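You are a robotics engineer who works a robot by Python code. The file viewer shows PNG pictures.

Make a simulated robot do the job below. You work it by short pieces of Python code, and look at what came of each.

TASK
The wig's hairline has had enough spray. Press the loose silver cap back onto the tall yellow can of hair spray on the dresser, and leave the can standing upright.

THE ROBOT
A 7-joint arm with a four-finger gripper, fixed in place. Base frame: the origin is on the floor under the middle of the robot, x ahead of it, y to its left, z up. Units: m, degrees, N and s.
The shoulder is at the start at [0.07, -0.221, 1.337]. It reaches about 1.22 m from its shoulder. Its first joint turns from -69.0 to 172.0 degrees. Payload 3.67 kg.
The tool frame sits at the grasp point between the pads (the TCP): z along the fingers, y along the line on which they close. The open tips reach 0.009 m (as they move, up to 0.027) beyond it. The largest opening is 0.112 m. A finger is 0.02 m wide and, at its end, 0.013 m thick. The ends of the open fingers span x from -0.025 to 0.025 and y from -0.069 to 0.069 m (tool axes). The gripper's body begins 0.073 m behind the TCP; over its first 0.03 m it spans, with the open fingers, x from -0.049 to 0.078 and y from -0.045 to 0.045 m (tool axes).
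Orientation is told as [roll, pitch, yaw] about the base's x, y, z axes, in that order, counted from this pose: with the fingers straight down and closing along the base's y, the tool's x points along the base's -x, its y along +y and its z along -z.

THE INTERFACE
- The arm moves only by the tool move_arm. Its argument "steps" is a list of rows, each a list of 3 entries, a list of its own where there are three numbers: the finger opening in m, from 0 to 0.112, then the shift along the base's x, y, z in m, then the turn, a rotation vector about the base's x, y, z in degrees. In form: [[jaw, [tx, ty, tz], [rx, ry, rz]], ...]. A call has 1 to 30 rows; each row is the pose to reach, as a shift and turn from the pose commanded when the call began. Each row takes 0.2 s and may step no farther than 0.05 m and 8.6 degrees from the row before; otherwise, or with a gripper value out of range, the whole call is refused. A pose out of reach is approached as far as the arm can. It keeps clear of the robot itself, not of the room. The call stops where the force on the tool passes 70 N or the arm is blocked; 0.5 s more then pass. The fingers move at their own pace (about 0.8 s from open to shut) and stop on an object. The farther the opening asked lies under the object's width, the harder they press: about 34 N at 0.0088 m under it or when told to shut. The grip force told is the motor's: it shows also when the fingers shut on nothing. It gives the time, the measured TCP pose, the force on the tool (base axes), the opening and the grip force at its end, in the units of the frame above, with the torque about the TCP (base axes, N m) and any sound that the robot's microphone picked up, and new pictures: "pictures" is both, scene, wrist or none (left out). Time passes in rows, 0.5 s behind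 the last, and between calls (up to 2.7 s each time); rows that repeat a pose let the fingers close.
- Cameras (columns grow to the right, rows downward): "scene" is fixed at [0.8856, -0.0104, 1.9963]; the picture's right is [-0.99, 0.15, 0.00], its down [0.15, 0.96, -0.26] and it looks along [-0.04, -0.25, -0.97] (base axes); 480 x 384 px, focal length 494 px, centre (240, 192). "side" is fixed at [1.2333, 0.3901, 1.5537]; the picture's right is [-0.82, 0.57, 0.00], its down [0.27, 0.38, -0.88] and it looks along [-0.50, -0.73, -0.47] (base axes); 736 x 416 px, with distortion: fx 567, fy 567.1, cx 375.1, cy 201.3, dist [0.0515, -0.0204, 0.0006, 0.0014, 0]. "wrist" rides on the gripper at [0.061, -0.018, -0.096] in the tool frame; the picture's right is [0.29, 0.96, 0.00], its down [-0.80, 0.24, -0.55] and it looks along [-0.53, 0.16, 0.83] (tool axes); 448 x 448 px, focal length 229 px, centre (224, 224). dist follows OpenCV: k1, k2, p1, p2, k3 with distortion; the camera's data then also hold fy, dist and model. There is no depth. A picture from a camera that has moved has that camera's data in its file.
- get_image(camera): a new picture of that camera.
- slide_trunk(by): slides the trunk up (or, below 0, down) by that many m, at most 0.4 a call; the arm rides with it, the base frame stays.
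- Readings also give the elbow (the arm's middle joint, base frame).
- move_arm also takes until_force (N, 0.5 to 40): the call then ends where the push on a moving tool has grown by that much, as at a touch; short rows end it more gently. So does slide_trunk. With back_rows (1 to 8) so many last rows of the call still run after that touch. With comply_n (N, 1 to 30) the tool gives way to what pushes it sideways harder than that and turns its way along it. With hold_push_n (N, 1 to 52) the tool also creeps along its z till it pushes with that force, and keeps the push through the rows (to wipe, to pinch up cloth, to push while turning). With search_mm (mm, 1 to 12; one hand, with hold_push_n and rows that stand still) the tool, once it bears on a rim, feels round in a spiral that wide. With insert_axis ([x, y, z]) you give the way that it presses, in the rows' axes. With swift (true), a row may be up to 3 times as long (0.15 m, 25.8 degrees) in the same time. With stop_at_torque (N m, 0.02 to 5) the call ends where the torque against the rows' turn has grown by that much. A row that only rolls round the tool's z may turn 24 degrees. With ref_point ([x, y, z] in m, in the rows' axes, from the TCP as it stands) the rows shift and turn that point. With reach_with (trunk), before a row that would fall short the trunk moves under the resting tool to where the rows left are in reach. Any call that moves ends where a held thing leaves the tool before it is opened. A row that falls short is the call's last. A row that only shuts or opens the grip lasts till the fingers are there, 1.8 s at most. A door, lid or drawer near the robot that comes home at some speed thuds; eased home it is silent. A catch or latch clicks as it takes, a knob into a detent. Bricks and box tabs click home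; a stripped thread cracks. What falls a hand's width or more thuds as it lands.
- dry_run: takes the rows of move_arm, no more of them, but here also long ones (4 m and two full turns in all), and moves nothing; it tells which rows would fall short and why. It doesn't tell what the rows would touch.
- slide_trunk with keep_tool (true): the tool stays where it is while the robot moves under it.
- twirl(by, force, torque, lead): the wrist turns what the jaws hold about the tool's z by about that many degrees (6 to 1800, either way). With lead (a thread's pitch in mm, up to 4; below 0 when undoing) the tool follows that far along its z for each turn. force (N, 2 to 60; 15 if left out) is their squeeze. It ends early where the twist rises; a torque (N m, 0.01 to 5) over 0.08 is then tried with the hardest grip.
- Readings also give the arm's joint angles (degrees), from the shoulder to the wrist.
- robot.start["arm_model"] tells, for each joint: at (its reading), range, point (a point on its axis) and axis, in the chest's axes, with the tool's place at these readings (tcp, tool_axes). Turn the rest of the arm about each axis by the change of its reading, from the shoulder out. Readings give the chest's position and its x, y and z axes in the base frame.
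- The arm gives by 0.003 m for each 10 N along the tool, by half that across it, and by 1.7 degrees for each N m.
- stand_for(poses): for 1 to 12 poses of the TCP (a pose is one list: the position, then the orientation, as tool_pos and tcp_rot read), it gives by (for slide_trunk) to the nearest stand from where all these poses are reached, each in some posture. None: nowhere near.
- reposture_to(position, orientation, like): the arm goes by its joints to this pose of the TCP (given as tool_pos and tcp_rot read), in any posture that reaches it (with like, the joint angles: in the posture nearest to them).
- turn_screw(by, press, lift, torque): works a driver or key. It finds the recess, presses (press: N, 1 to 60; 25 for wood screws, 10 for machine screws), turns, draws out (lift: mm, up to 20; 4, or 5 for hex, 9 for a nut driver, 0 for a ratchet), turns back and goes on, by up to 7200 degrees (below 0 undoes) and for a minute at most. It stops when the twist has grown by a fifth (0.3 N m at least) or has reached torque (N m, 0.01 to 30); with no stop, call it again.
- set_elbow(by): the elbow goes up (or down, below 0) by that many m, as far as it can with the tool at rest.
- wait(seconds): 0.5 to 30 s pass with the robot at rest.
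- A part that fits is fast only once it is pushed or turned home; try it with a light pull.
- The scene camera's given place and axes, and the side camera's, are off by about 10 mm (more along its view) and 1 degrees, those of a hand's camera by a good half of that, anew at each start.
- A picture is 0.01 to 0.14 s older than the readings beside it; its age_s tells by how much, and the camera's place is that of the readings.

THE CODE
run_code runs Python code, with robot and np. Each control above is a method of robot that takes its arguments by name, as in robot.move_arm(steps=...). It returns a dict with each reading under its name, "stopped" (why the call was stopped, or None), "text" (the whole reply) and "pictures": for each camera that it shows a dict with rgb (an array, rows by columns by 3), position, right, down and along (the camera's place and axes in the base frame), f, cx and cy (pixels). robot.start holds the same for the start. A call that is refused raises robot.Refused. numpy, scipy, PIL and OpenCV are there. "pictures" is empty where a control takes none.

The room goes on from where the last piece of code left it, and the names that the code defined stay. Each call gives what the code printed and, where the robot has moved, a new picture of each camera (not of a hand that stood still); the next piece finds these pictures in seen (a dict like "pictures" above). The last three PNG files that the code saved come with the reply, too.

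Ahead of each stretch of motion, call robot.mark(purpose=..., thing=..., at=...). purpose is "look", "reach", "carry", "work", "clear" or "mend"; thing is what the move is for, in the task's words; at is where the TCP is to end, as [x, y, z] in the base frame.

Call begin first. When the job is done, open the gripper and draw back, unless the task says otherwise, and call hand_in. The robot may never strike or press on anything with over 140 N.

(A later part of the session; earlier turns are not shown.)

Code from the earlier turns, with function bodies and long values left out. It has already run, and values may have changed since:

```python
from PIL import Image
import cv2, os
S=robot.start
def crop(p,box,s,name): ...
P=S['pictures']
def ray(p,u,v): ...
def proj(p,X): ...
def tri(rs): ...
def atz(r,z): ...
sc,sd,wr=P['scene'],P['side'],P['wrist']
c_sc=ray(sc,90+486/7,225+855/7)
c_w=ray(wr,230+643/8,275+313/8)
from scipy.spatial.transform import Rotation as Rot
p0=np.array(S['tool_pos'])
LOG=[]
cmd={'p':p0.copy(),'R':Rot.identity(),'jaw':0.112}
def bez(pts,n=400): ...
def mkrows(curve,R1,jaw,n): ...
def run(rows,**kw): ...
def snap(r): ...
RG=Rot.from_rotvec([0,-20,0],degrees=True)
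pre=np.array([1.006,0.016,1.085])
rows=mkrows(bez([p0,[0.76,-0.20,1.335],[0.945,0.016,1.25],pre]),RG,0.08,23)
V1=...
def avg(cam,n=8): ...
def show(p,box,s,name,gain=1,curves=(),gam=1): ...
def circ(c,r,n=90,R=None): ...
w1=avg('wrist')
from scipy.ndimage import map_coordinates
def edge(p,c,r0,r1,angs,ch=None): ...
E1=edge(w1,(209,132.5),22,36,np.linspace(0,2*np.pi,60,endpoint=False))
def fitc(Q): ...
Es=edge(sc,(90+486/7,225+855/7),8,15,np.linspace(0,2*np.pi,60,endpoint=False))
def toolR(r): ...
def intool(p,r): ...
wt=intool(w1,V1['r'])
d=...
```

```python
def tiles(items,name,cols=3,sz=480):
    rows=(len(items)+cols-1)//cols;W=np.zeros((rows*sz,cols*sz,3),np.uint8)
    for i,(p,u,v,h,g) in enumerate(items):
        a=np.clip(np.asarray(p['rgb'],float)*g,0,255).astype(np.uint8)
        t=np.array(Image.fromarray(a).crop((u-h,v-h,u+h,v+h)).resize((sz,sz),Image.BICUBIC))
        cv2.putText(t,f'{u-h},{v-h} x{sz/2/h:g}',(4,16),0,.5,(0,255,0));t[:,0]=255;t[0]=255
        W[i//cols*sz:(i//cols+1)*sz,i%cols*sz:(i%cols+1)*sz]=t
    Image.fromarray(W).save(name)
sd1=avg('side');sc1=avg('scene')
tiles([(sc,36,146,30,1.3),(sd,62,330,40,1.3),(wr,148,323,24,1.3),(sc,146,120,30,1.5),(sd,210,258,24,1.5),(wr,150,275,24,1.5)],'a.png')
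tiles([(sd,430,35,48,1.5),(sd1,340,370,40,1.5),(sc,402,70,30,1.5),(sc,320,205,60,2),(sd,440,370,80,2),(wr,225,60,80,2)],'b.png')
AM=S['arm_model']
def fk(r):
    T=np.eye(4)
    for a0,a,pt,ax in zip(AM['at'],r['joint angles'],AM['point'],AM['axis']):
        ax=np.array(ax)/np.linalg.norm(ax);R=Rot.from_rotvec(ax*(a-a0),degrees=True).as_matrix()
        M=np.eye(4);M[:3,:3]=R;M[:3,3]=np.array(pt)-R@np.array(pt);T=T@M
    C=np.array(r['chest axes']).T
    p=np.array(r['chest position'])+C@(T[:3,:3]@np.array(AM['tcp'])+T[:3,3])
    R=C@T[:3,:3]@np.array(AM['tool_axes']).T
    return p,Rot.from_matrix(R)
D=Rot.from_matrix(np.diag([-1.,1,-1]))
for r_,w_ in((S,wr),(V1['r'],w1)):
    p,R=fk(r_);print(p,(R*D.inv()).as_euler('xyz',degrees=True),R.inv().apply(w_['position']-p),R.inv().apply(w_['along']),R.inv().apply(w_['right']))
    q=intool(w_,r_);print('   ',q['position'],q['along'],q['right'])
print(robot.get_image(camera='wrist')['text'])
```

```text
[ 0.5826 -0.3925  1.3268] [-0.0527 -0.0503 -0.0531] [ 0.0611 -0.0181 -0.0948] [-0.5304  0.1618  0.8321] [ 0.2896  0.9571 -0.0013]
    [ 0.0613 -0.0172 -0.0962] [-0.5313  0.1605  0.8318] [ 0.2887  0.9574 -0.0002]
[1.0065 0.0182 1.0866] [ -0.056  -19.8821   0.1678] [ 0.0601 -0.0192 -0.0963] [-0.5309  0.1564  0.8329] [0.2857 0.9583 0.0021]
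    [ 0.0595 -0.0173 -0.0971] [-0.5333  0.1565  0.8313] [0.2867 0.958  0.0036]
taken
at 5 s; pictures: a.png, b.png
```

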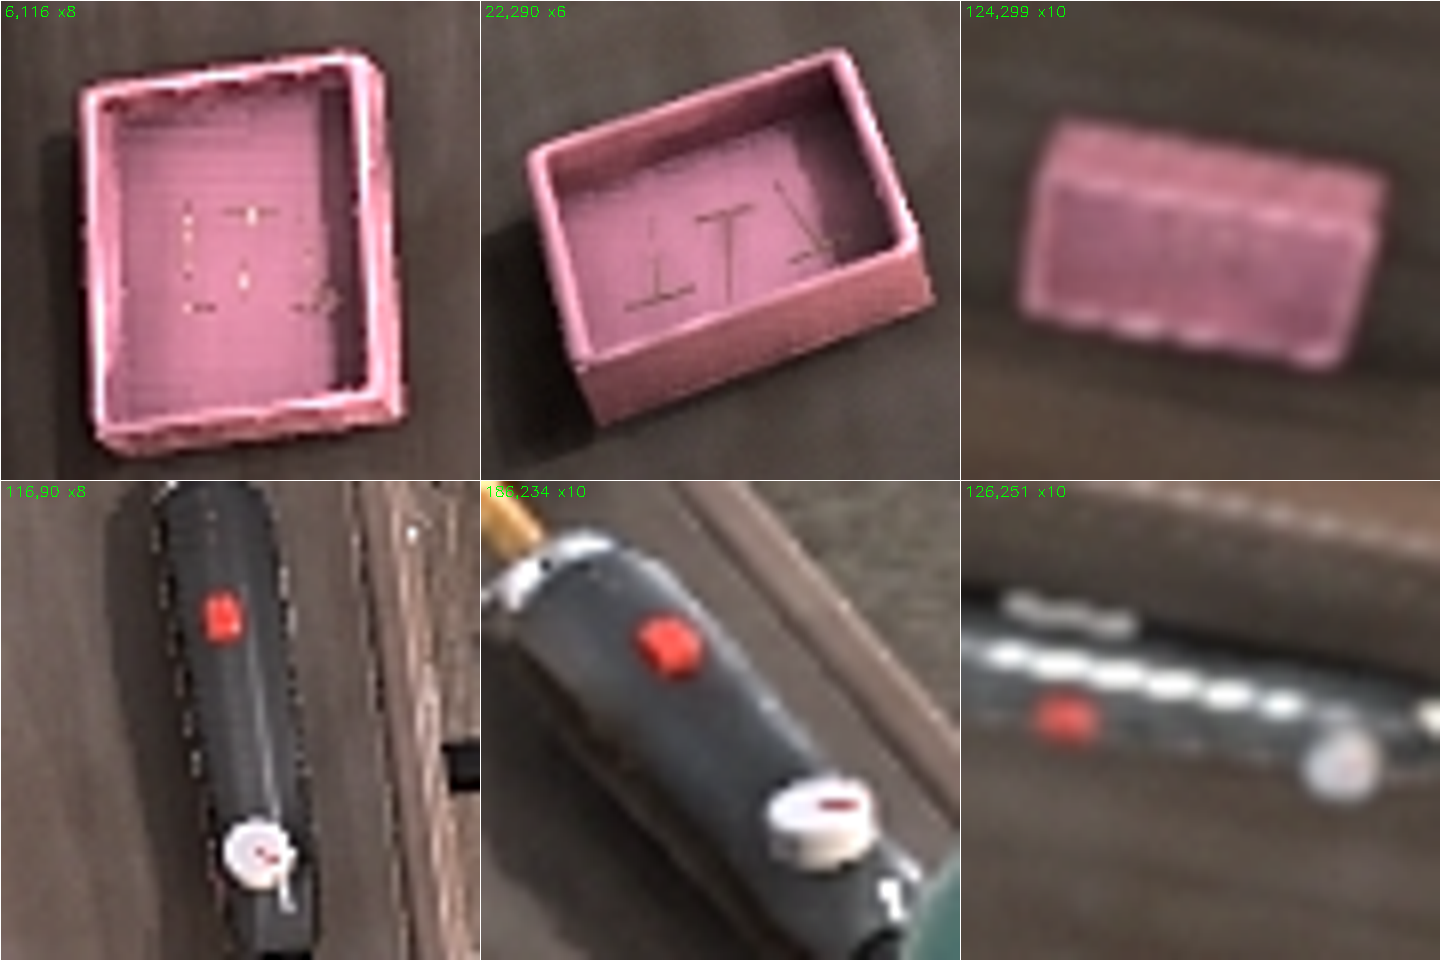

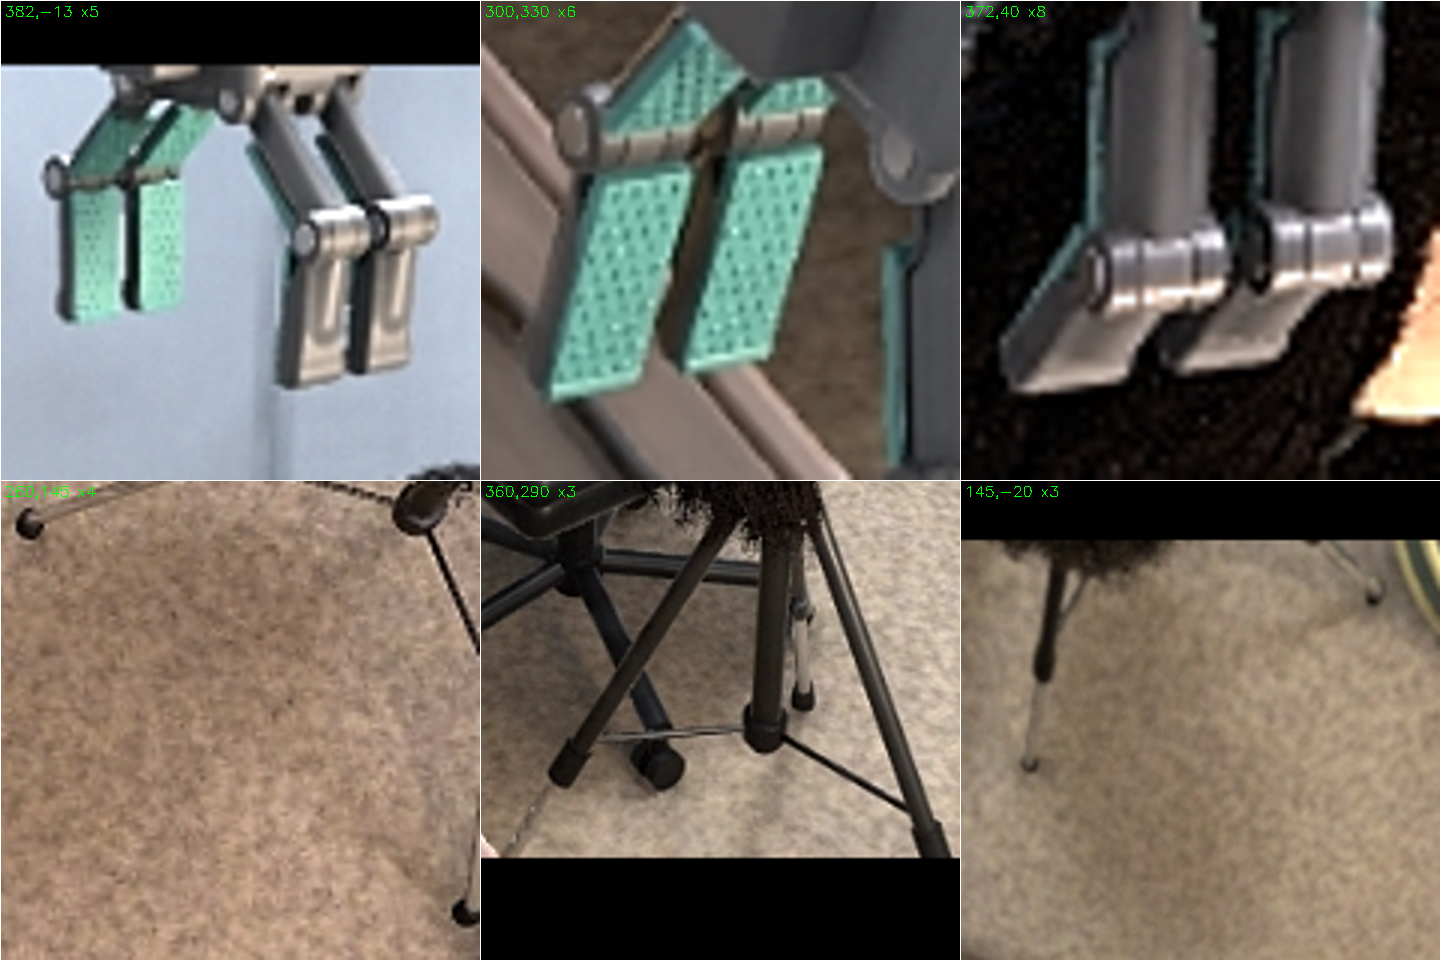

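```python
from scipy.optimize import least_squares
def camR(p): return Rot.from_matrix(np.array([p['right'],p['down'],p['along']]).T)
q0=intool(wr,S);NOMP=np.array([0.061,-0.018,-0.096]);NOMR=camR(q0)
def toolpose(r,w):
    Ra=toolR(r);Rb=camR(w)*NOMR.inv();Rc=fk(r)[1]
    R=Rot.concatenate([Ra,Rb,Rc]).mean()
    return (np.array(r['tool_pos'])+w['position']-Rb.apply(NOMP))/2,R
TP={0:toolpose(S,wr),1:toolpose(V1['r'],w1)};GAP={0:0.112,1:0.0803}
PR={}
def par(n,v,s): PR[n]=(np.atleast_1d(np.array(v,float)),np.broadcast_to(np.array(s,float),np.atleast_1d(v).shape))
par('wrist',[0]*6,[.6]*3+[.006]*3);par('scene',[0]*6,[1]*3+[.01,.01,.02]);par('side',[0]*6,[1]*3+[.01,.01,.02])
for i in TP: par(f'T{i}',[0]*6,[.15]*3+[.0005]*3)
par('tip0',.009,.001);par('tip1',.018,.01);par('L',.047,.01);par('dy',0,.0007)
def nrm(p,uv):
    o,d=ray(p,*uv);d=camR(p).inv().apply(d);return d/d[2]
def getT(x,i):
    p,R=TP[i];e=x[f'T{i}'];return p+e[3:],Rot.from_rotvec(e[:3],degrees=True)*R
def getC(x,c):
    if c in('scene','side'): p,R=P[c]['position'],camR(P[c]);e=x[c]
    else:
        tp,tR=getT(x,c);p,R=tp+tR.apply(NOMP),tR*NOMR;e=x['wrist']
    return p+R.apply(e[3:]),R*Rot.from_rotvec(e[:3],degrees=True)
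def base(c): return P[c] if c in P else wr
OB=[]
def ob(kind,c,uv,arg,s): OB.append((kind,c,np.array([nrm(base(c),q) for q in np.atleast_2d(uv)]),arg,s))
def T(o,s,*pts): return [(o[0]+(u%480)/s,o[1]+(v%480)/s) for u,v in pts]
XS=[.025,.005,-.005,-.025]
ob('pad',0,np.array([(323,372),(322,513),(318,572),(318,682)])/3,(0,XS,-1,0,0),1.2)
ob('pad',0,np.array([(1073,601),(1005,698),(974,741),(921,817)])/3,(0,XS,1,0,0),1.2)
ob('pad',0,np.array([(47,480),(92,678)])/3,(0,XS[:2],-1,1,0),2.5)
ob('pad',1,np.array([(465,390),(455,512),(443,568),(436,662)])/3,(1,XS,-1,0,0),1.2)
ob('pad',1,np.array([(957,541),(903,634),(873,684),(835,757)])/3,(1,XS,1,0,0),1.2)
ob('pad',1,np.array([(328,490),(327,650),(322,728),(321,835)])/3,(1,XS,-1,1,0),1.5)
ob('pad','side',T((382,-13),5,(75,320),(122,317),(141,308),(182,304)),(0,XS[::-1],-1,0,0),.7)
ob('pad','side',T((382,-13),5,(75,195),(122,191),(140,185),(183,181)),(0,XS[::-1],-1,1,0),.8)
ob('pad','side',T((382,-13),5,(297,387),(343,381),(366,372),(411,367)),(0,XS[::-1],1,0,.012),1)
ob('pad','side',T((300,330),6,(552,398),(637,381),(686,372),(770,356)),(1,XS[::-1],-1,0,0),.7)
ob('pad','side',T((300,330),6,(597,180),(693,167),(735,160),(823,147)),(1,XS[::-1],-1,1,0),1)
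ob('pad','scene',T((372,40),8,(1012,391),(1128,379),(1168,374),(1282,358)),(0,XS[::-1],1,0,.012),1)
F={'A':{'scene':T((6,116),8,(90,95)),'side':T((22,290),6,(537,157)),0:T((124,299),10,(1027,312))},
'B':{'scene':T((6,116),8,(357,60)),'side':T((22,290),6,(843,53)),0:T((124,299),10,(1045,178))},
'C':{'scene':T((6,116),8,(380,397)),'side':T((22,290),6,(912,245)),0:T((124,299),10,(1370,228))},
'D':{'scene':T((6,116),8,(103,432)),'side':T((22,290),6,(582,360)),0:T((124,299),10,(1335,362))},
'Cb':{'scene':T((6,116),8,(407,420)),'side':T((22,290),6,(932,303)),0:T((124,299),10,(1385,175))},
'red':{'scene':T((116,90),8,(222,617)),'side':T((186,234),10,(670,648)),0:T((126,251),10,(1066,718))},
'dial':{'scene':T((116,90),8,(256,853)),'side':T((186,234),10,(822,808)),0:T((126,251),10,(1342,772))},
'f1':{'scene':T((260,145),4,(30,522)),0:T((145,-20),3,(1030,765))},
'f2':{'scene':T((260,145),4,(466,912)),0:T((145,-20),3,(1374,596))},
'hub':{'scene':T((260,145),4,(420,512)),'side':T((360,290),3,(765,728))},
'cast':{'scene':[(290,74.7)],'side':T((360,290),3,(659,765))},
'col':{'scene':[(308.3,140.3)],'side':T((360,290),3,(564,772)),0:T((145,-20),3,(1044,672))}}
for n,o in F.items():
    X,_=tri([ray(base(c),*uv[0]) for c,uv in o.items()])
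    if n in('f1','f2'): par(n,[X[0],X[1],.012],[1,1,.006])
    else: par(n,X,1)
    for c,uv in o.items(): ob('pt',c,uv,n,1.5 if n in('hub','cast','col') else .6)
par('cap',[1.03,0,1.0],1);par('capr',.021,1);par('can',[1.05,-.138],1);par('canr',.029,1);par('zn',1.21,1);par('zr',1.19,1);par('zt',.96,1);par('zl',.98,1)
ob('capc',1,E1[::5],None,.6);ob('capc','scene',Es[::5],None,.8);ob('pt',0,[(230+643/8,275+313/8)],'cap',.5)
ob('ax','scene',[(90+210/7,225+224/7)],'zn',.6);ob('ax','side',[(200+249/5,230+104/5)],'zn',.6)
ob('ax','scene',[(90+223/7,225+237/7)],'zr',.5);ob('ax','side',[(200+256/5,230+172/5)],'zr',.6);ob('ax',0,[(230+324/8,275+826/8)],'zr',1)
ob('sil','side',[(200+u/5,230+v/5) for u,v in[(147,325),(217,810),(398,280),(447,765)]],None,.7)
ob('sil',0,[(230+u/8,275+v/8) for u,v in[(153,260),(203,690),(329,245),(408,680)]],None,.7)
ob('sil',1,np.array([(0,485),(130,368)])/3,None,.8)
ob('canc',1,np.array([(10,90),(70,125),(125,180),(165,240),(181,285)])/3,'zt',2)
ob('canc',1,np.array([(2,152),(50,190),(100,250),(130,300),(139,335)])/3,'zl',1.2)
ob('canc','side',[(200+u/5,230+v/5) for u,v in[(250,848),(310,860),(380,845),(430,805)]],'zl',1)
ob('canc','side',[(200+u/5,230+v/5) for u,v in[(260,900),(320,912),(390,897),(435,862)]],'zt',2)
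def unpack(v):
    x={};i=0
    for n,(m,s) in PR.items(): x[n]=v[i:i+len(m)];i+=len(m)
    return x
EXTRA={}
def resid(v,verb=False):
    x=unpack(v);out=[(x[n]-m)/s for n,(m,s) in PR.items()]
    C={c:getC(x,c) for c in['scene','side']+list(TP)}
    for kind,c,n,arg,s in OB:
        p,R=C[c];f=base(c)['f']
        if kind in('pad','pt','ax'):
            if kind=='pad':
                i,xs,sg,b,th=arg;tp,tR=getT(x,i)
                X=tp+tR.apply([[a,sg*(GAP[i]/2+x['dy'][0]+th),x[f'tip{i}'][0]-b*x['L'][0]] for a in xs])
            elif kind=='pt':X=x[arg][None]
            else:X=np.r_[x['can'],x[arg]][None]
            q=R.inv().apply(X-p);e=((q/q[:,2:]-n)[:,:2]*f).ravel()
        else:
            d=R.apply(n)
            if kind=='sil':
                w=x['can']-p[:2];h=np.linalg.norm(d[:,:2],axis=1);t=d[:,:2]@w/h**2
                e=(np.abs(d[:,0]*w[1]-d[:,1]*w[0])/h-x[arg or 'canr'][0])/t*f
            elif kind in EXTRA: e=EXTRA[kind](x,p,d,arg)*f
            else:
                if kind=='capc':cc,rr=x['cap'],x['capr'][0]
                elif isinstance(arg,tuple):cc,rr=np.r_[x['can'],x[arg[0]]],x[arg[1]][0]
                else:cc,rr=np.r_[x['can'],x[arg]],x['canr'][0]
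                t=(cc[2]-p[2])/d[:,2];e=(np.linalg.norm(p+d*t[:,None]-cc,axis=1)-rr)/t*f
        if verb:print(kind,c,arg if kind!='pad' else arg[0],np.round(e,1))
        out.append(e/s)
    return np.concatenate(out)
XS_={}
def solve(verb=False):
    v0=np.concatenate([XS_.get(n,m) for n,(m,s) in PR.items()])
    o=least_squares(resid,v0,loss='soft_l1',f_scale=2,x_scale='jac');x=unpack(o.x);XS_.update(x)
    sg=unpack(np.sqrt(np.diag(np.linalg.inv(o.jac.T@o.jac))))
    if verb:resid(o.x,True)
    for n in x:
        if n not in F or n=='Cb':print(n,x[n],'+-',sg[n])
    return x
x=solve(True)
```

```text
pad 0 0 [-1.7 -0.5 -2.  -0.4 -0.9 -0.1 -1.4 -2.2]
pad 0 0 [ 0.4 -1.3 -0.2 -0.3 -0.  -0.1 -0.2  0.1]
pad 0 0 [2.5 0.6 1.5 3.9]
pad 1 1 [-0.4 -0.5 -2.2  0.2 -0.4 -0.6 -2.  -0.6]
pad 1 1 [-0.  -0.7 -0.6  1.3  1.2 -0.9 -0.5  0.4]
pad 1 1 [ 3.2 -0.3  1.8  3.8  2.7  0.8  1.9  3.1]
pad side 0 [ 0.   0.6 -0.6 -0.2 -0.1  0.8  0.1  0.2]
pad side 0 [ 0.1 -0.1 -0.4 -0.6  0.4  0.   0.5 -0.4]
pad side 0 [ 0.4 -0.   0.3 -0.6  0.2  0.4  0.1 -0.4]
pad side 1 [-1.1  0.1  0.1 -0.1 -0.7 -0.  -0.3 -0.2]
pad side 1 [1.4 0.4 0.8 0.3 1.2 0.3 1.  0.3]
pad scene 0 [ 0.4  0.2 -1.2 -0.   0.2 -0.3 -1.3 -0. ]
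pt scene A [ 0.1 -0. ]
pt side A [-0.3 -0.3]
pt 0 A [ 0.6 -0.6]
pt scene B [ 0.2 -0.3]
pt side B [-0.2 -0. ]
pt 0 B [ 0.4 -0. ]
pt scene C [-0.1 -0.3]
pt side C [0.3 0.3]
pt 0 C [-0.2  0.5]
pt scene D [-0.1 -0. ]
pt side D [0.1 0. ]
pt 0 D [-0.1  0. ]
pt scene Cb [-0.2 -0.3]
pt side Cb [0.4 0.3]
pt 0 Cb [-0.2  0.5]
pt scene red [-0.  -0.1]
pt side red [-0.  0.]
pt 0 red [ 0.1 -0. ]
pt scene dial [ 0.1 -0.3]
pt side dial [0.  0.2]
pt 0 dial [0.1 0.2]
pt scene f1 [-0.2  0.2]
pt 0 f1 [-0.1 -0.3]
pt scene f2 [ 0.  -0.3]
pt 0 f2 [0.3 0.2]
pt scene hub [-0.9 -0.5]
pt side hub [0.9 0. ]
pt scene cast [53.9  2.1]
pt side cast [-30.4  -0.2]
pt scene col [-0.6  0.2]
pt side col [ 0.4 -0.1]
pt 0 col [-0.2 -0.1]
capc 1 None [-0.1 -0.   0.1  0.1 -0.3  0.4  0.1 -0.2 -0.2 -0.2  0.4  0.3]
capc scene None [-0.4  0.1 -0.4 -0.8 -0.2  0.2 -0.3 -0.1  0.1  0.1 -0.   0.1]
pt 0 cap [0.  0.1]
ax scene zn [-0.1  0.3]
ax side zn [-0.6  0.1]
ax scene zr [ 0.5 -0. ]
ax side zr [-0.2 -0.1]
ax 0 zr [-0.1  0.1]
sil side None [-0.5  0.5  0.1 -0.5]
sil 0 None [ 0.4 -0.3  0.7  0.2]
sil 1 None [-0.  -0.1]
canc 1 zt [ 0.3  0.8 -0.2 -0.4 -0. ]
canc 1 zl [-0.1  0.  -1.2 -0.5 -0.1]
canc side zl [1.  0.6 0.8 0.2]
canc side zt [-0.1 -0.7 -0.1  0. ]
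wrist [ 0.2325 -0.4467 -0.1757 -0.0005  0.0008  0.0109] +- [0.1751 0.1712 0.1383 0.0004 0.0007 0.001 ]
scene [ 0.5033  0.974   0.061   0.005  -0.0041  0.0055] +- [0.1541 0.1735 0.1158 0.0027 0.0024 0.0018]
side [ 0.8061 -0.6776  0.5896  0.0041  0.0098 -0.0008] +- [0.1754 0.1585 0.1286 0.0023 0.0029 0.0022]
T0 [ 0.1682 -0.0808 -0.0105  0.      0.      0.0002] +- [0.1484 0.1382 0.1204 0.0005 0.0005 0.0005]
T1 [ 0.1503  0.0607  0.0299  0.     -0.0001 -0.0002] +- [0.1577 0.1483 0.1439 0.0005 0.0005 0.0005]
tip0 [0.0087] +- [0.001]
tip1 [0.0207] +- [0.0011]
L [0.0453] +- [0.0004]
dy [0.0008] +- [0.0003]
Cb [ 1.2024 -0.4019  0.9721] +- [0.0016 0.0018 0.0023]
cap [ 1.0217 -0.0008  1.0002] +- [0.0012 0.0006 0.002 ]
capr [0.0209] +- [0.0003]
can [ 1.0402 -0.1507] +- [0.0008 0.0008]
canr [0.0299] +- [0.0004]
zn [1.1981] +- [0.0015]
zr [1.1796] +- [0.0015]
zt [0.9732] +- [0.0018]
zl [0.9931] +- [0.0015]
at 5 s; pictures: none, as the robot has not moved
```

```python
OB[:]=[o for o in OB if not(o[0]=='pt' and o[3]=='cast')];PR.pop('cast')
x=solve()
def cam(x,c):
    p,R=getC(x,c);q={k:v for k,v in base(c).items() if k!='rgb'};M=R.as_matrix()
    q.update(position=p,right=M[:,0],down=M[:,1],along=M[:,2]);return q
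c1=cam(x,1)
show(w1,(160,65,260,175),10,'a.png',gain=2.6,curves=[proj(c1,circ(x['cap']-[0,0,h],x['capr'][0])) for h in(0,.025,.03,.035)])
show(wr,(290,290,330,330),20,'b.png',gain=2.6,curves=[proj(cam(x,0),circ(x['cap']-[0,0,h],x['capr'][0])) for h in(0,.025,.03,.035)])
```

```text
wrist [ 0.2312 -0.4311 -0.18   -0.0006  0.0008  0.011 ] +- [0.1753 0.17   0.1383 0.0004 0.0007 0.001 ]
scene [ 0.5216  0.9221  0.0169  0.0058 -0.0038  0.0058] +- [0.1535 0.1728 0.1155 0.0027 0.0024 0.0018]
side [ 0.7222 -0.6235  0.5421  0.0034  0.0085 -0.0017] +- [0.1755 0.1575 0.1277 0.0023 0.0029 0.0022]
T0 [ 0.1551 -0.0888 -0.0085  0.      0.0001  0.0003] +- [0.1459 0.1394 0.1204 0.0005 0.0005 0.0005]
T1 [ 0.1744  0.0677  0.0353  0.     -0.0001 -0.0002] +- [0.164  0.1494 0.1442 0.0005 0.0005 0.0005]
tip0 [0.0087] +- [0.001]
tip1 [0.0207] +- [0.0011]
L [0.0453] +- [0.0004]
dy [0.0007] +- [0.0003]
Cb [ 1.2027 -0.4017  0.9718] +- [0.0016 0.0018 0.0023]
cap [ 1.0215 -0.0008  1.0004] +- [0.0012 0.0006 0.002 ]
capr [0.0209] +- [0.0003]
can [ 1.0403 -0.1506] +- [0.0007 0.0008]
canr [0.0299] +- [0.0004]
zn [1.1983] +- [0.0015]
zr [1.1797] +- [0.0015]
zt [0.973] +- [0.0018]
zl [0.9929] +- [0.0015]
at 5 s; pictures: a.png, b.png
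```

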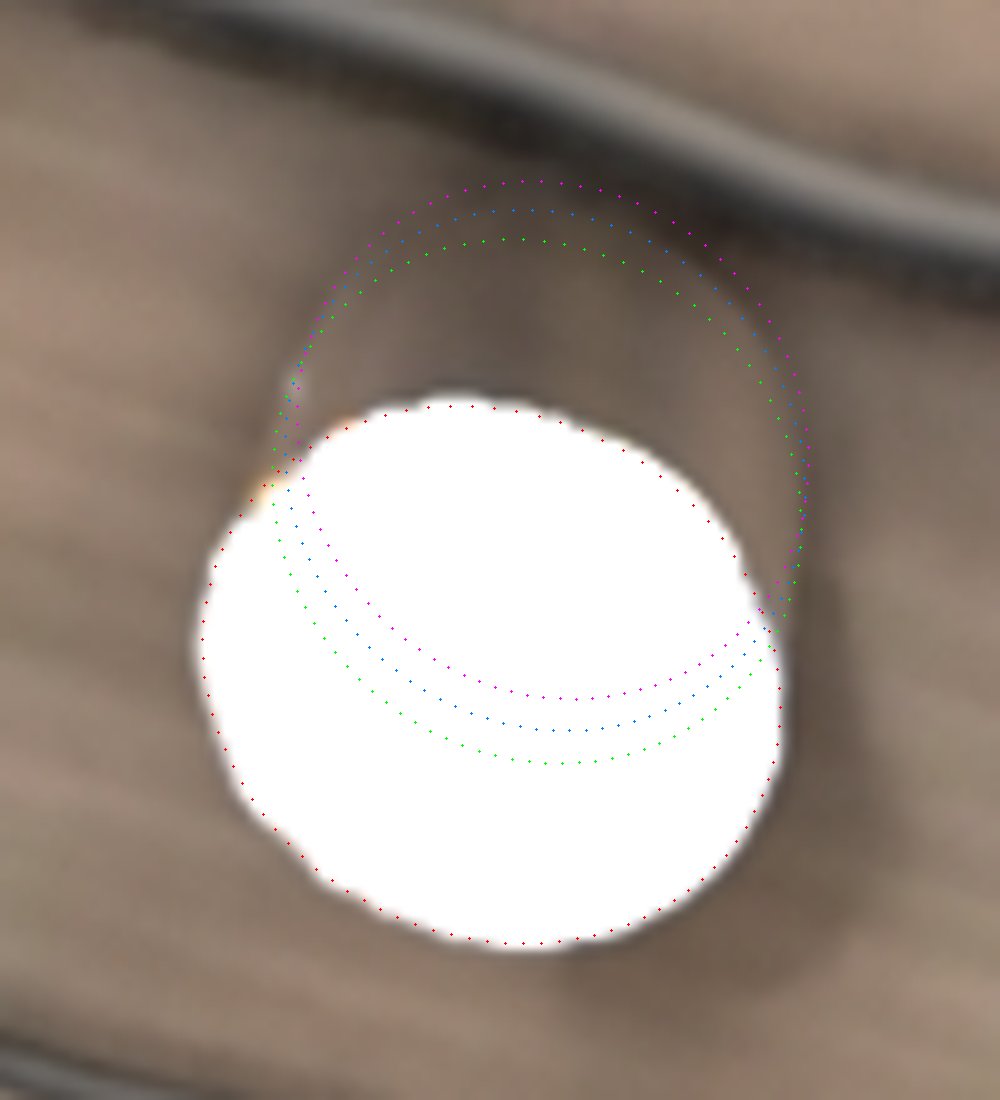

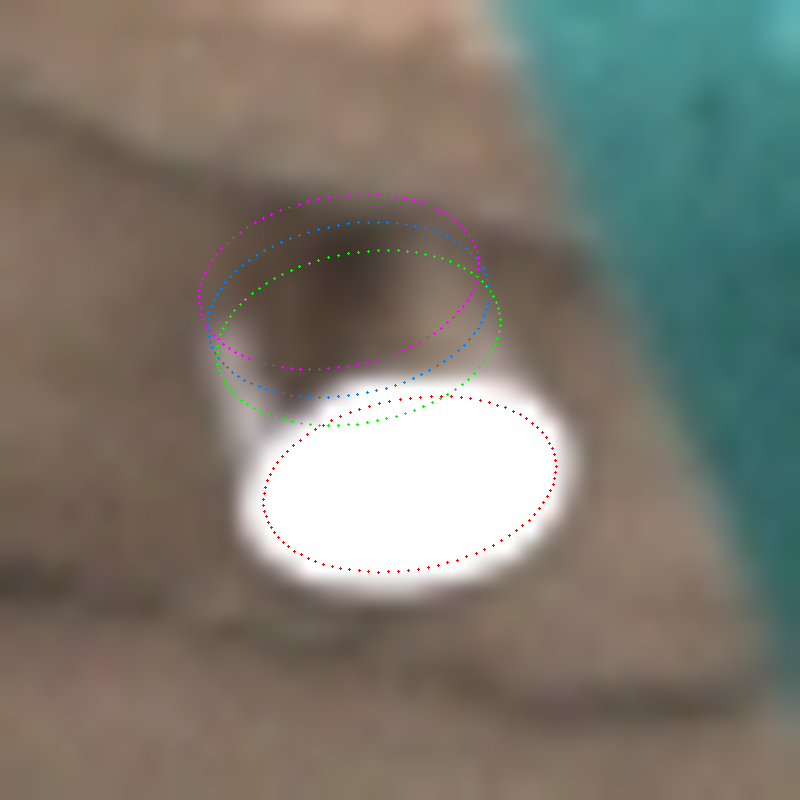

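```python
for m in (0,0.005,0.01,0.015):
    rows=[[0.07,list(np.array(t)+[m,0,0]-cmd['p']),[0,20,0]] for t in ([1.0215,-0.001,1.035],[1.0215,-0.001,1.004],[1.025,-0.01,1.2],[1.04,-0.1506,1.25],[1.04,-0.1506,1.195])]
    print(m,robot.dry_run(steps=rows)['text'])
```

```text
0 every row is in reach
0.005 every row is in reach
0.01 every row is in reach
0.015 every row is in reach
at 5 s; pictures: scene, wrist, side
```

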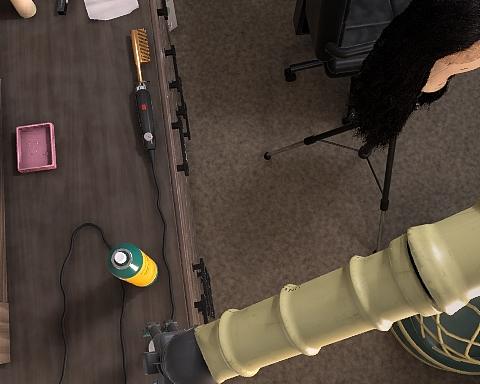

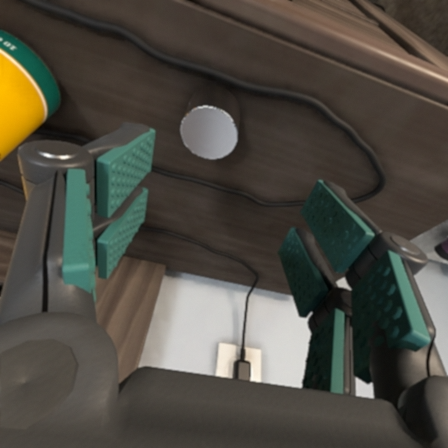

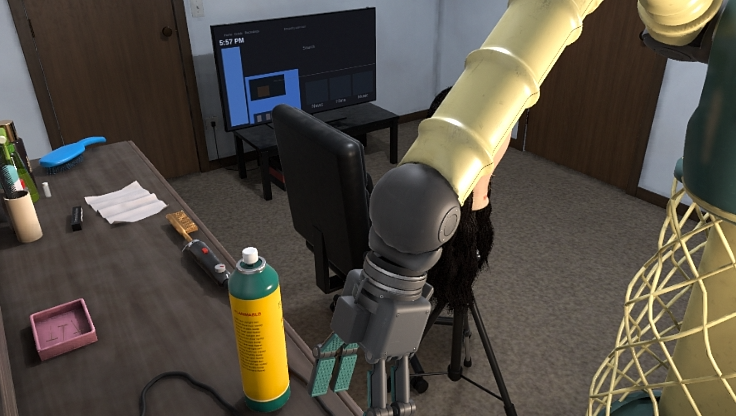

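```python
print('cord',[atz(ray(c1,u/3,v/3),0.972) for u,v in[(520,185),(640,228),(780,272)]])
G=np.array([1.0215,-0.001,1.005])
rows=mkrows(bez([cmd['p'],[1.0215,-0.001,1.06],[1.0215,-0.001,1.04],G]),Rot.identity(),0.064,9)
# finish the turn a little ahead of the descent
for i,rw in enumerate(rows):
    u=min(1,(i+1)/7);rw[2]=[0,20*u*u*(3-2*u),0]
robot.mark(purpose='reach',thing='silver cap',at=list(G))
r=run(rows);V2=snap(r);w2=avg('wrist')
TP[2]=toolpose(r,w2);GAP[2]=r['finger_gap'];par('T2',[0]*6,[.15]*3+[.0005]*3);x['T2']=np.zeros(6)
c2=cam(x,2)
show(w2,(120,140,330,320),6,'a.png',gain=1.3,curves=[proj(c2,circ(x['cap']-[0,0,h],x['capr'][0])) for h in(0,.031)])
print(TP[2][0],(TP[2][1]*D.inv()).as_euler('xyz',degrees=True))
```

```text
cord [array([ 0.9945, -0.0361,  0.972 ]), array([ 0.9945, -0.0079,  0.972 ]), array([0.9933, 0.0265, 0.972 ])]
t: 7.6
tool_pos: [1.0226, -0.0001, 1.0044]
tcp_rot: [-0.1, -0.1, 0.1]
contact_force: [1.1, 0.2, -0.4]
moment: [0.04, 0.0, 0.0]
finger_gap: 0.0626
gripper_force: 0.0
joint angles: [98.5, -12.5, 3.6, 30.8, -1.9, -67.6, 13.6]
elbow: [0.5786, -0.1071, 1.3781]
joints allow a turn about the tool's z of: [170.0, -190.0]
trunk travel left (down, up): [-0.785, 0.055]
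chest position: [0.0009, 0.0001, 1.3381]
chest axes: [[1.0, 0.0, -0.0001], [0.0, 1.0, 0.0002], [0.0001, -0.0002, 1.0]]
[1.0225 0.0001 1.005 ] [-0.0735  0.0411  0.0451]
at 8 s; pictures: scene, wrist, side, a.png
```

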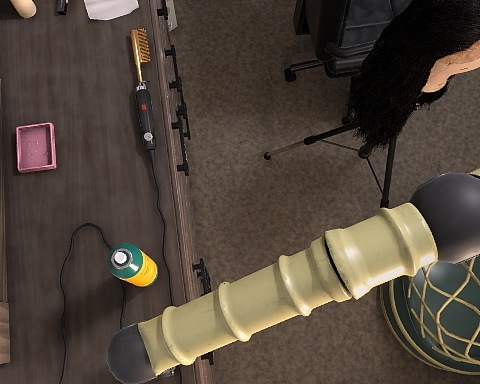

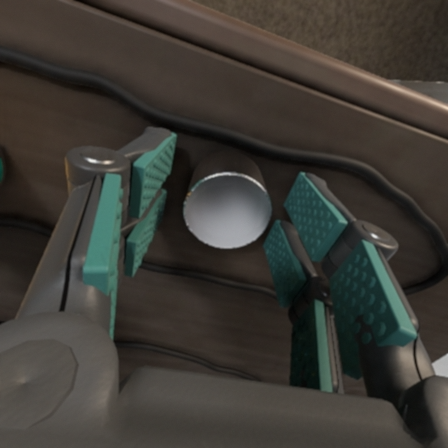

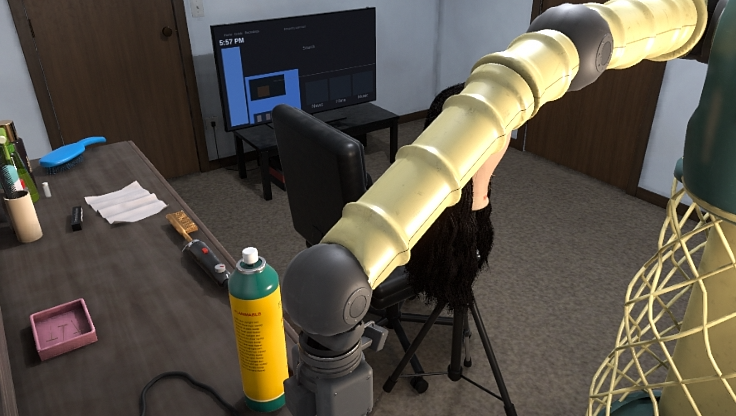

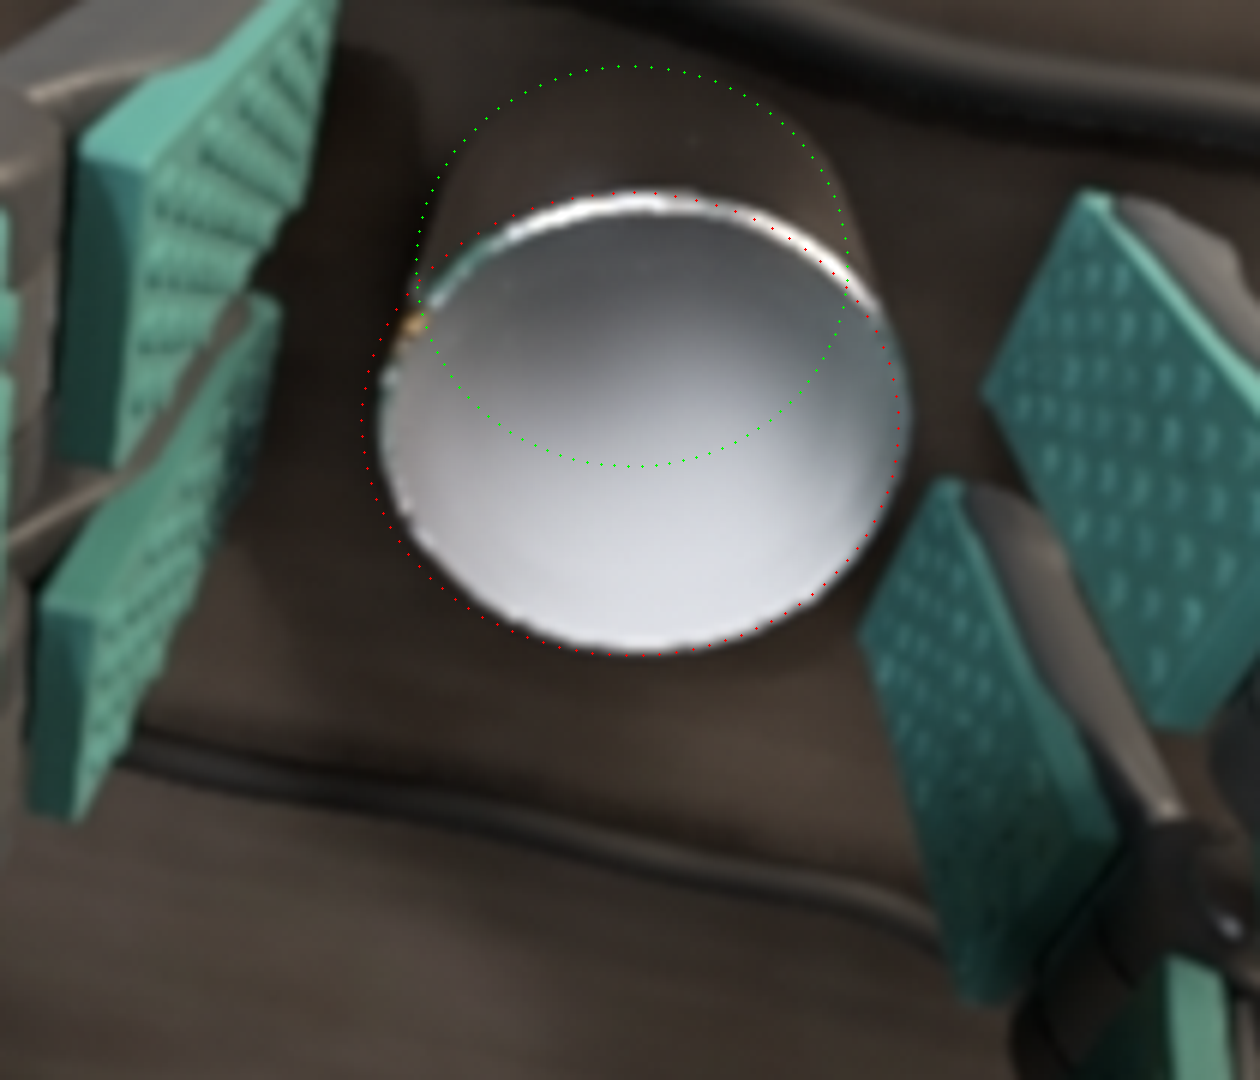

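```python
r=run([[0.030,[0,0,0],[0,0,0]]]);V3=snap(r);w3=avg('wrist')
TP[3]=toolpose(r,w3);GAP[3]=r['finger_gap'];par('T3',[0]*6,[.15]*3+[.0005]*3);x['T3']=np.zeros(6)
c3=cam(x,3)
show(w3,(120,120,330,320),6,'a.png',gain=1.3,curves=[proj(c3,circ(np.r_[TP[3][0][:2],x['cap'][2]]-[0,0,h],x['capr'][0])) for h in(0,.031)])
print(TP[3][0],(TP[3][1]*D.inv()).as_euler('xyz',degrees=True))
```

```text
t: 8.3
tool_pos: [1.0229, -0.0003, 1.0039]
tcp_rot: [-0.1, 0.0, 0.1]
contact_force: [-0.6, -1.1, -0.3]
mean force: [0.31, 0.2, 0.19]
moment: [0.0, -0.02, 0.05]
finger_gap: 0.0406
gripper_force: 30.8
joint angles: [98.5, -12.5, 3.6, 30.7, -1.9, -67.6, 13.6]
elbow: [0.5746, -0.1072, 1.3733]
joints allow a turn about the tool's z of: [170.0, -190.0]
trunk travel left (down, up): [-0.785, 0.055]
chest position: [0.0011, 0.0001, 1.3381]
chest axes: [[1.0, 0.0, -0.0003], [0.0, 1.0, 0.0001], [0.0003, -0.0001, 1.0]]
[ 1.0229 -0.0001  1.0045] [-0.0655  0.0517  0.0439]
at 8 s; pictures: scene, wrist, side, a.png
```

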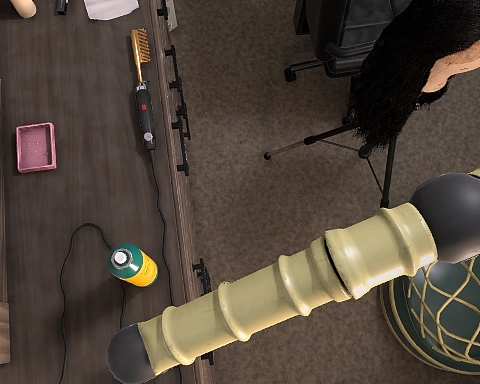

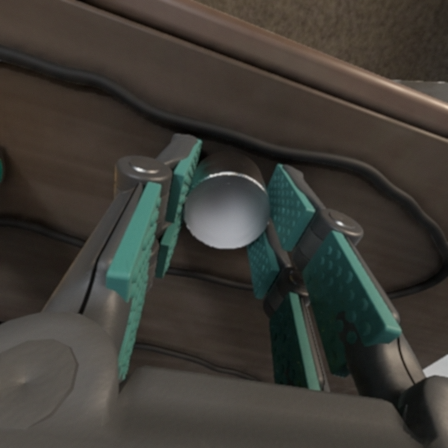

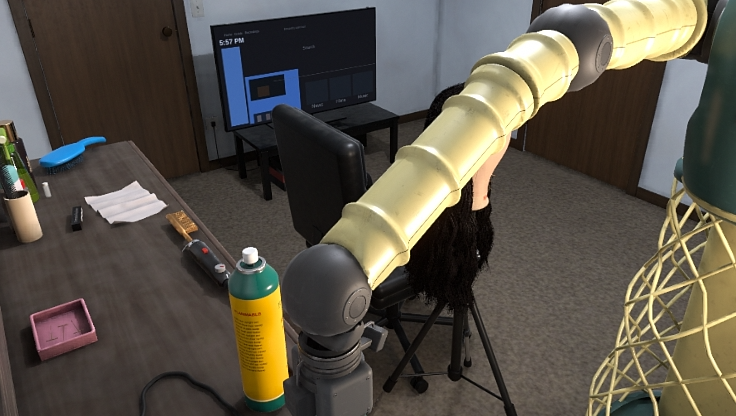

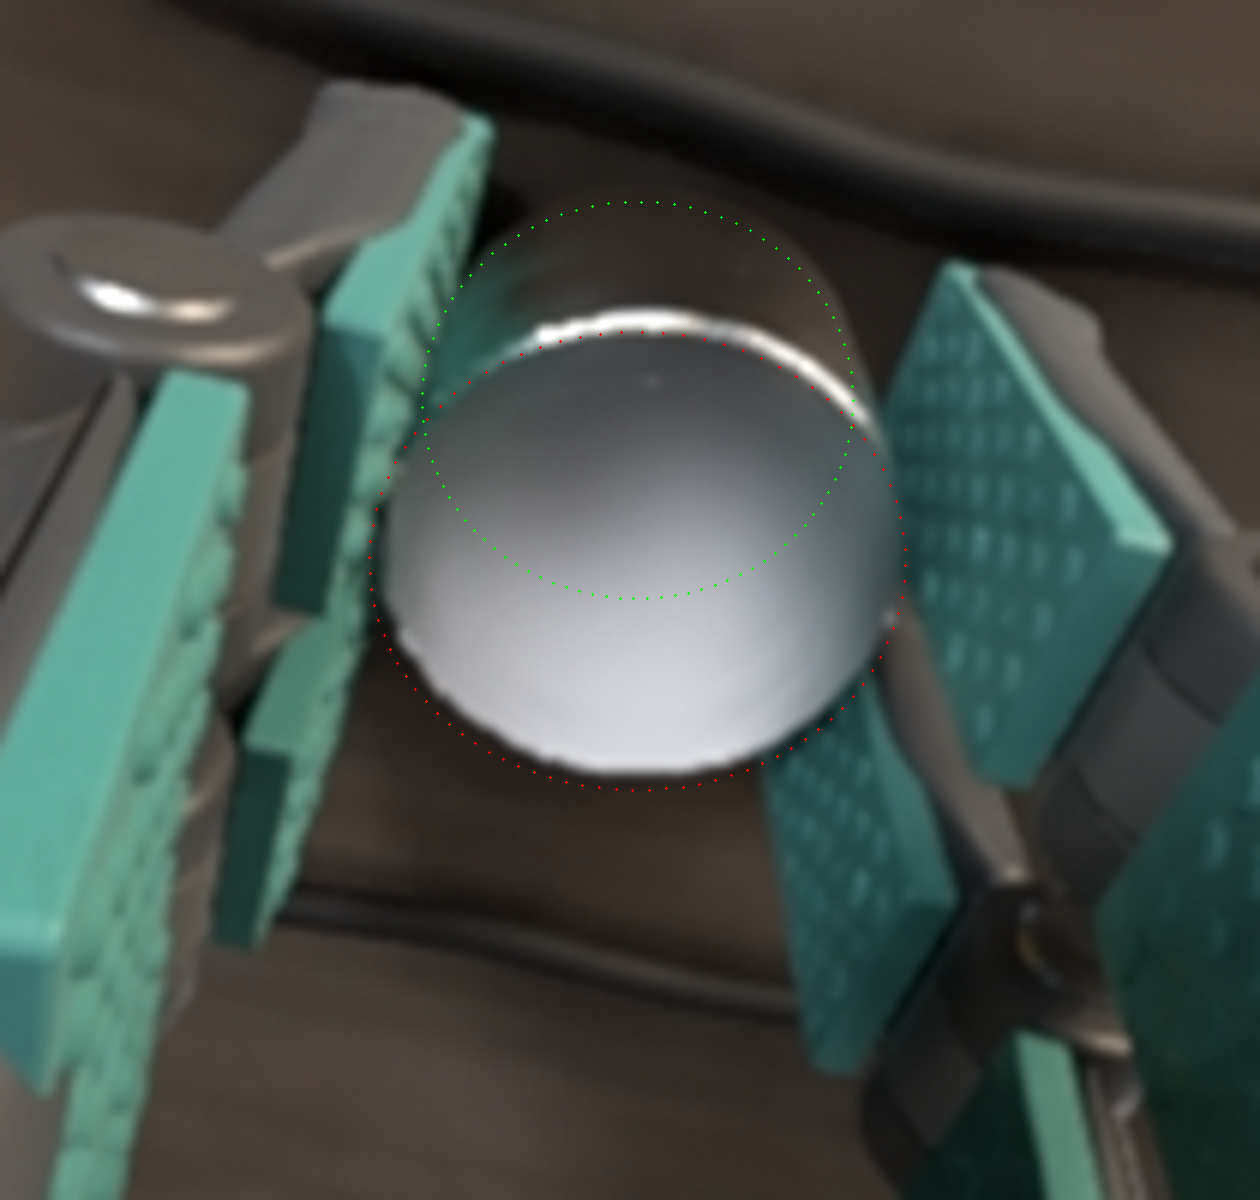

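```python
H=np.array([1.0405,-0.1506,1.254])
cv=bez([cmd['p'],[1.0215,-0.001,1.19],[1.028,-0.035,1.275],H])
print(cv[::40])
rows=mkrows(cv,Rot.identity(),0.030,16)
d=robot.dry_run(steps=rows);print(d['text'])
if 'every row' in d['text']:
    robot.mark(purpose='carry',thing='silver cap',at=[1.0405,-0.1506,1.21])
    r=run(rows);V4=snap(r);w4=avg('wrist');sd4=avg('side')
    TP[4]=toolpose(r,w4);GAP[4]=r['finger_gap'];par('T4',[0]*6,[.15]*3+[.0005]*3);x['T4']=np.zeros(6)
    c4=cam(x,4);cs=cam(x,'side')
    cr=[circ(TP[4][0]-[0,0,h],0.0209) for h in(.004,.035)]+[circ(np.r_[x['can'],x['zr']],.017),circ(np.r_[x['can'],x['zn']],.008)]
    show(w4,(140,70,320,260),6,'a.png',gain=1.1,curves=[proj(c4,c) for c in cr])
    show(sd4,(200,160,300,300),8,'b.png',gain=1.1,curves=[proj(cs,c[::2]) for c in cr])
    print(TP[4][0],(TP[4][1]*D.inv()).as_euler('xyz',degrees=True))
```

```text
[[ 1.0215 -0.001   1.005 ]
 [ 1.0217 -0.0021  1.0576]
 [ 1.0223 -0.0055  1.1042]
 [ 1.0233 -0.0115  1.1446]
 [ 1.0246 -0.0205  1.1789]
 [ 1.0263 -0.0326  1.2071]
 [ 1.0284 -0.0483  1.229 ]
 [ 1.0309 -0.0677  1.2447]
 [ 1.0338 -0.0912  1.2541]
 [ 1.037  -0.119   1.2571]]
every row is in reach
t: 12.0
tool_pos: [1.041, -0.1498, 1.2527]
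tcp_rot: [0.0, 0.0, 0.1]
contact_force: [-0.7, -0.5, -0.1]
moment: [-0.03, 0.01, 0.03]
finger_gap: 0.0406
gripper_force: 31.2
joint angles: [113.2, -3.4, 3.6, 31.4, -2.0, -81.8, 4.8]
elbow: [0.5579, -0.1882, 1.5081]
joints allow a turn about the tool's z of: [170.0, -180.0]
trunk travel left (down, up): [-0.785, 0.055]
chest position: [0.0012, 0.0001, 1.3381]
chest axes: [[1.0, 0.0, -0.0004], [0.0, 1.0, 0.0002], [0.0004, -0.0002, 1.0]]
[ 1.0406 -0.1492  1.2531] [-0.0379  0.0529  0.0535]
at 12 s; pictures: scene, wrist, side, a.png, b.png
```

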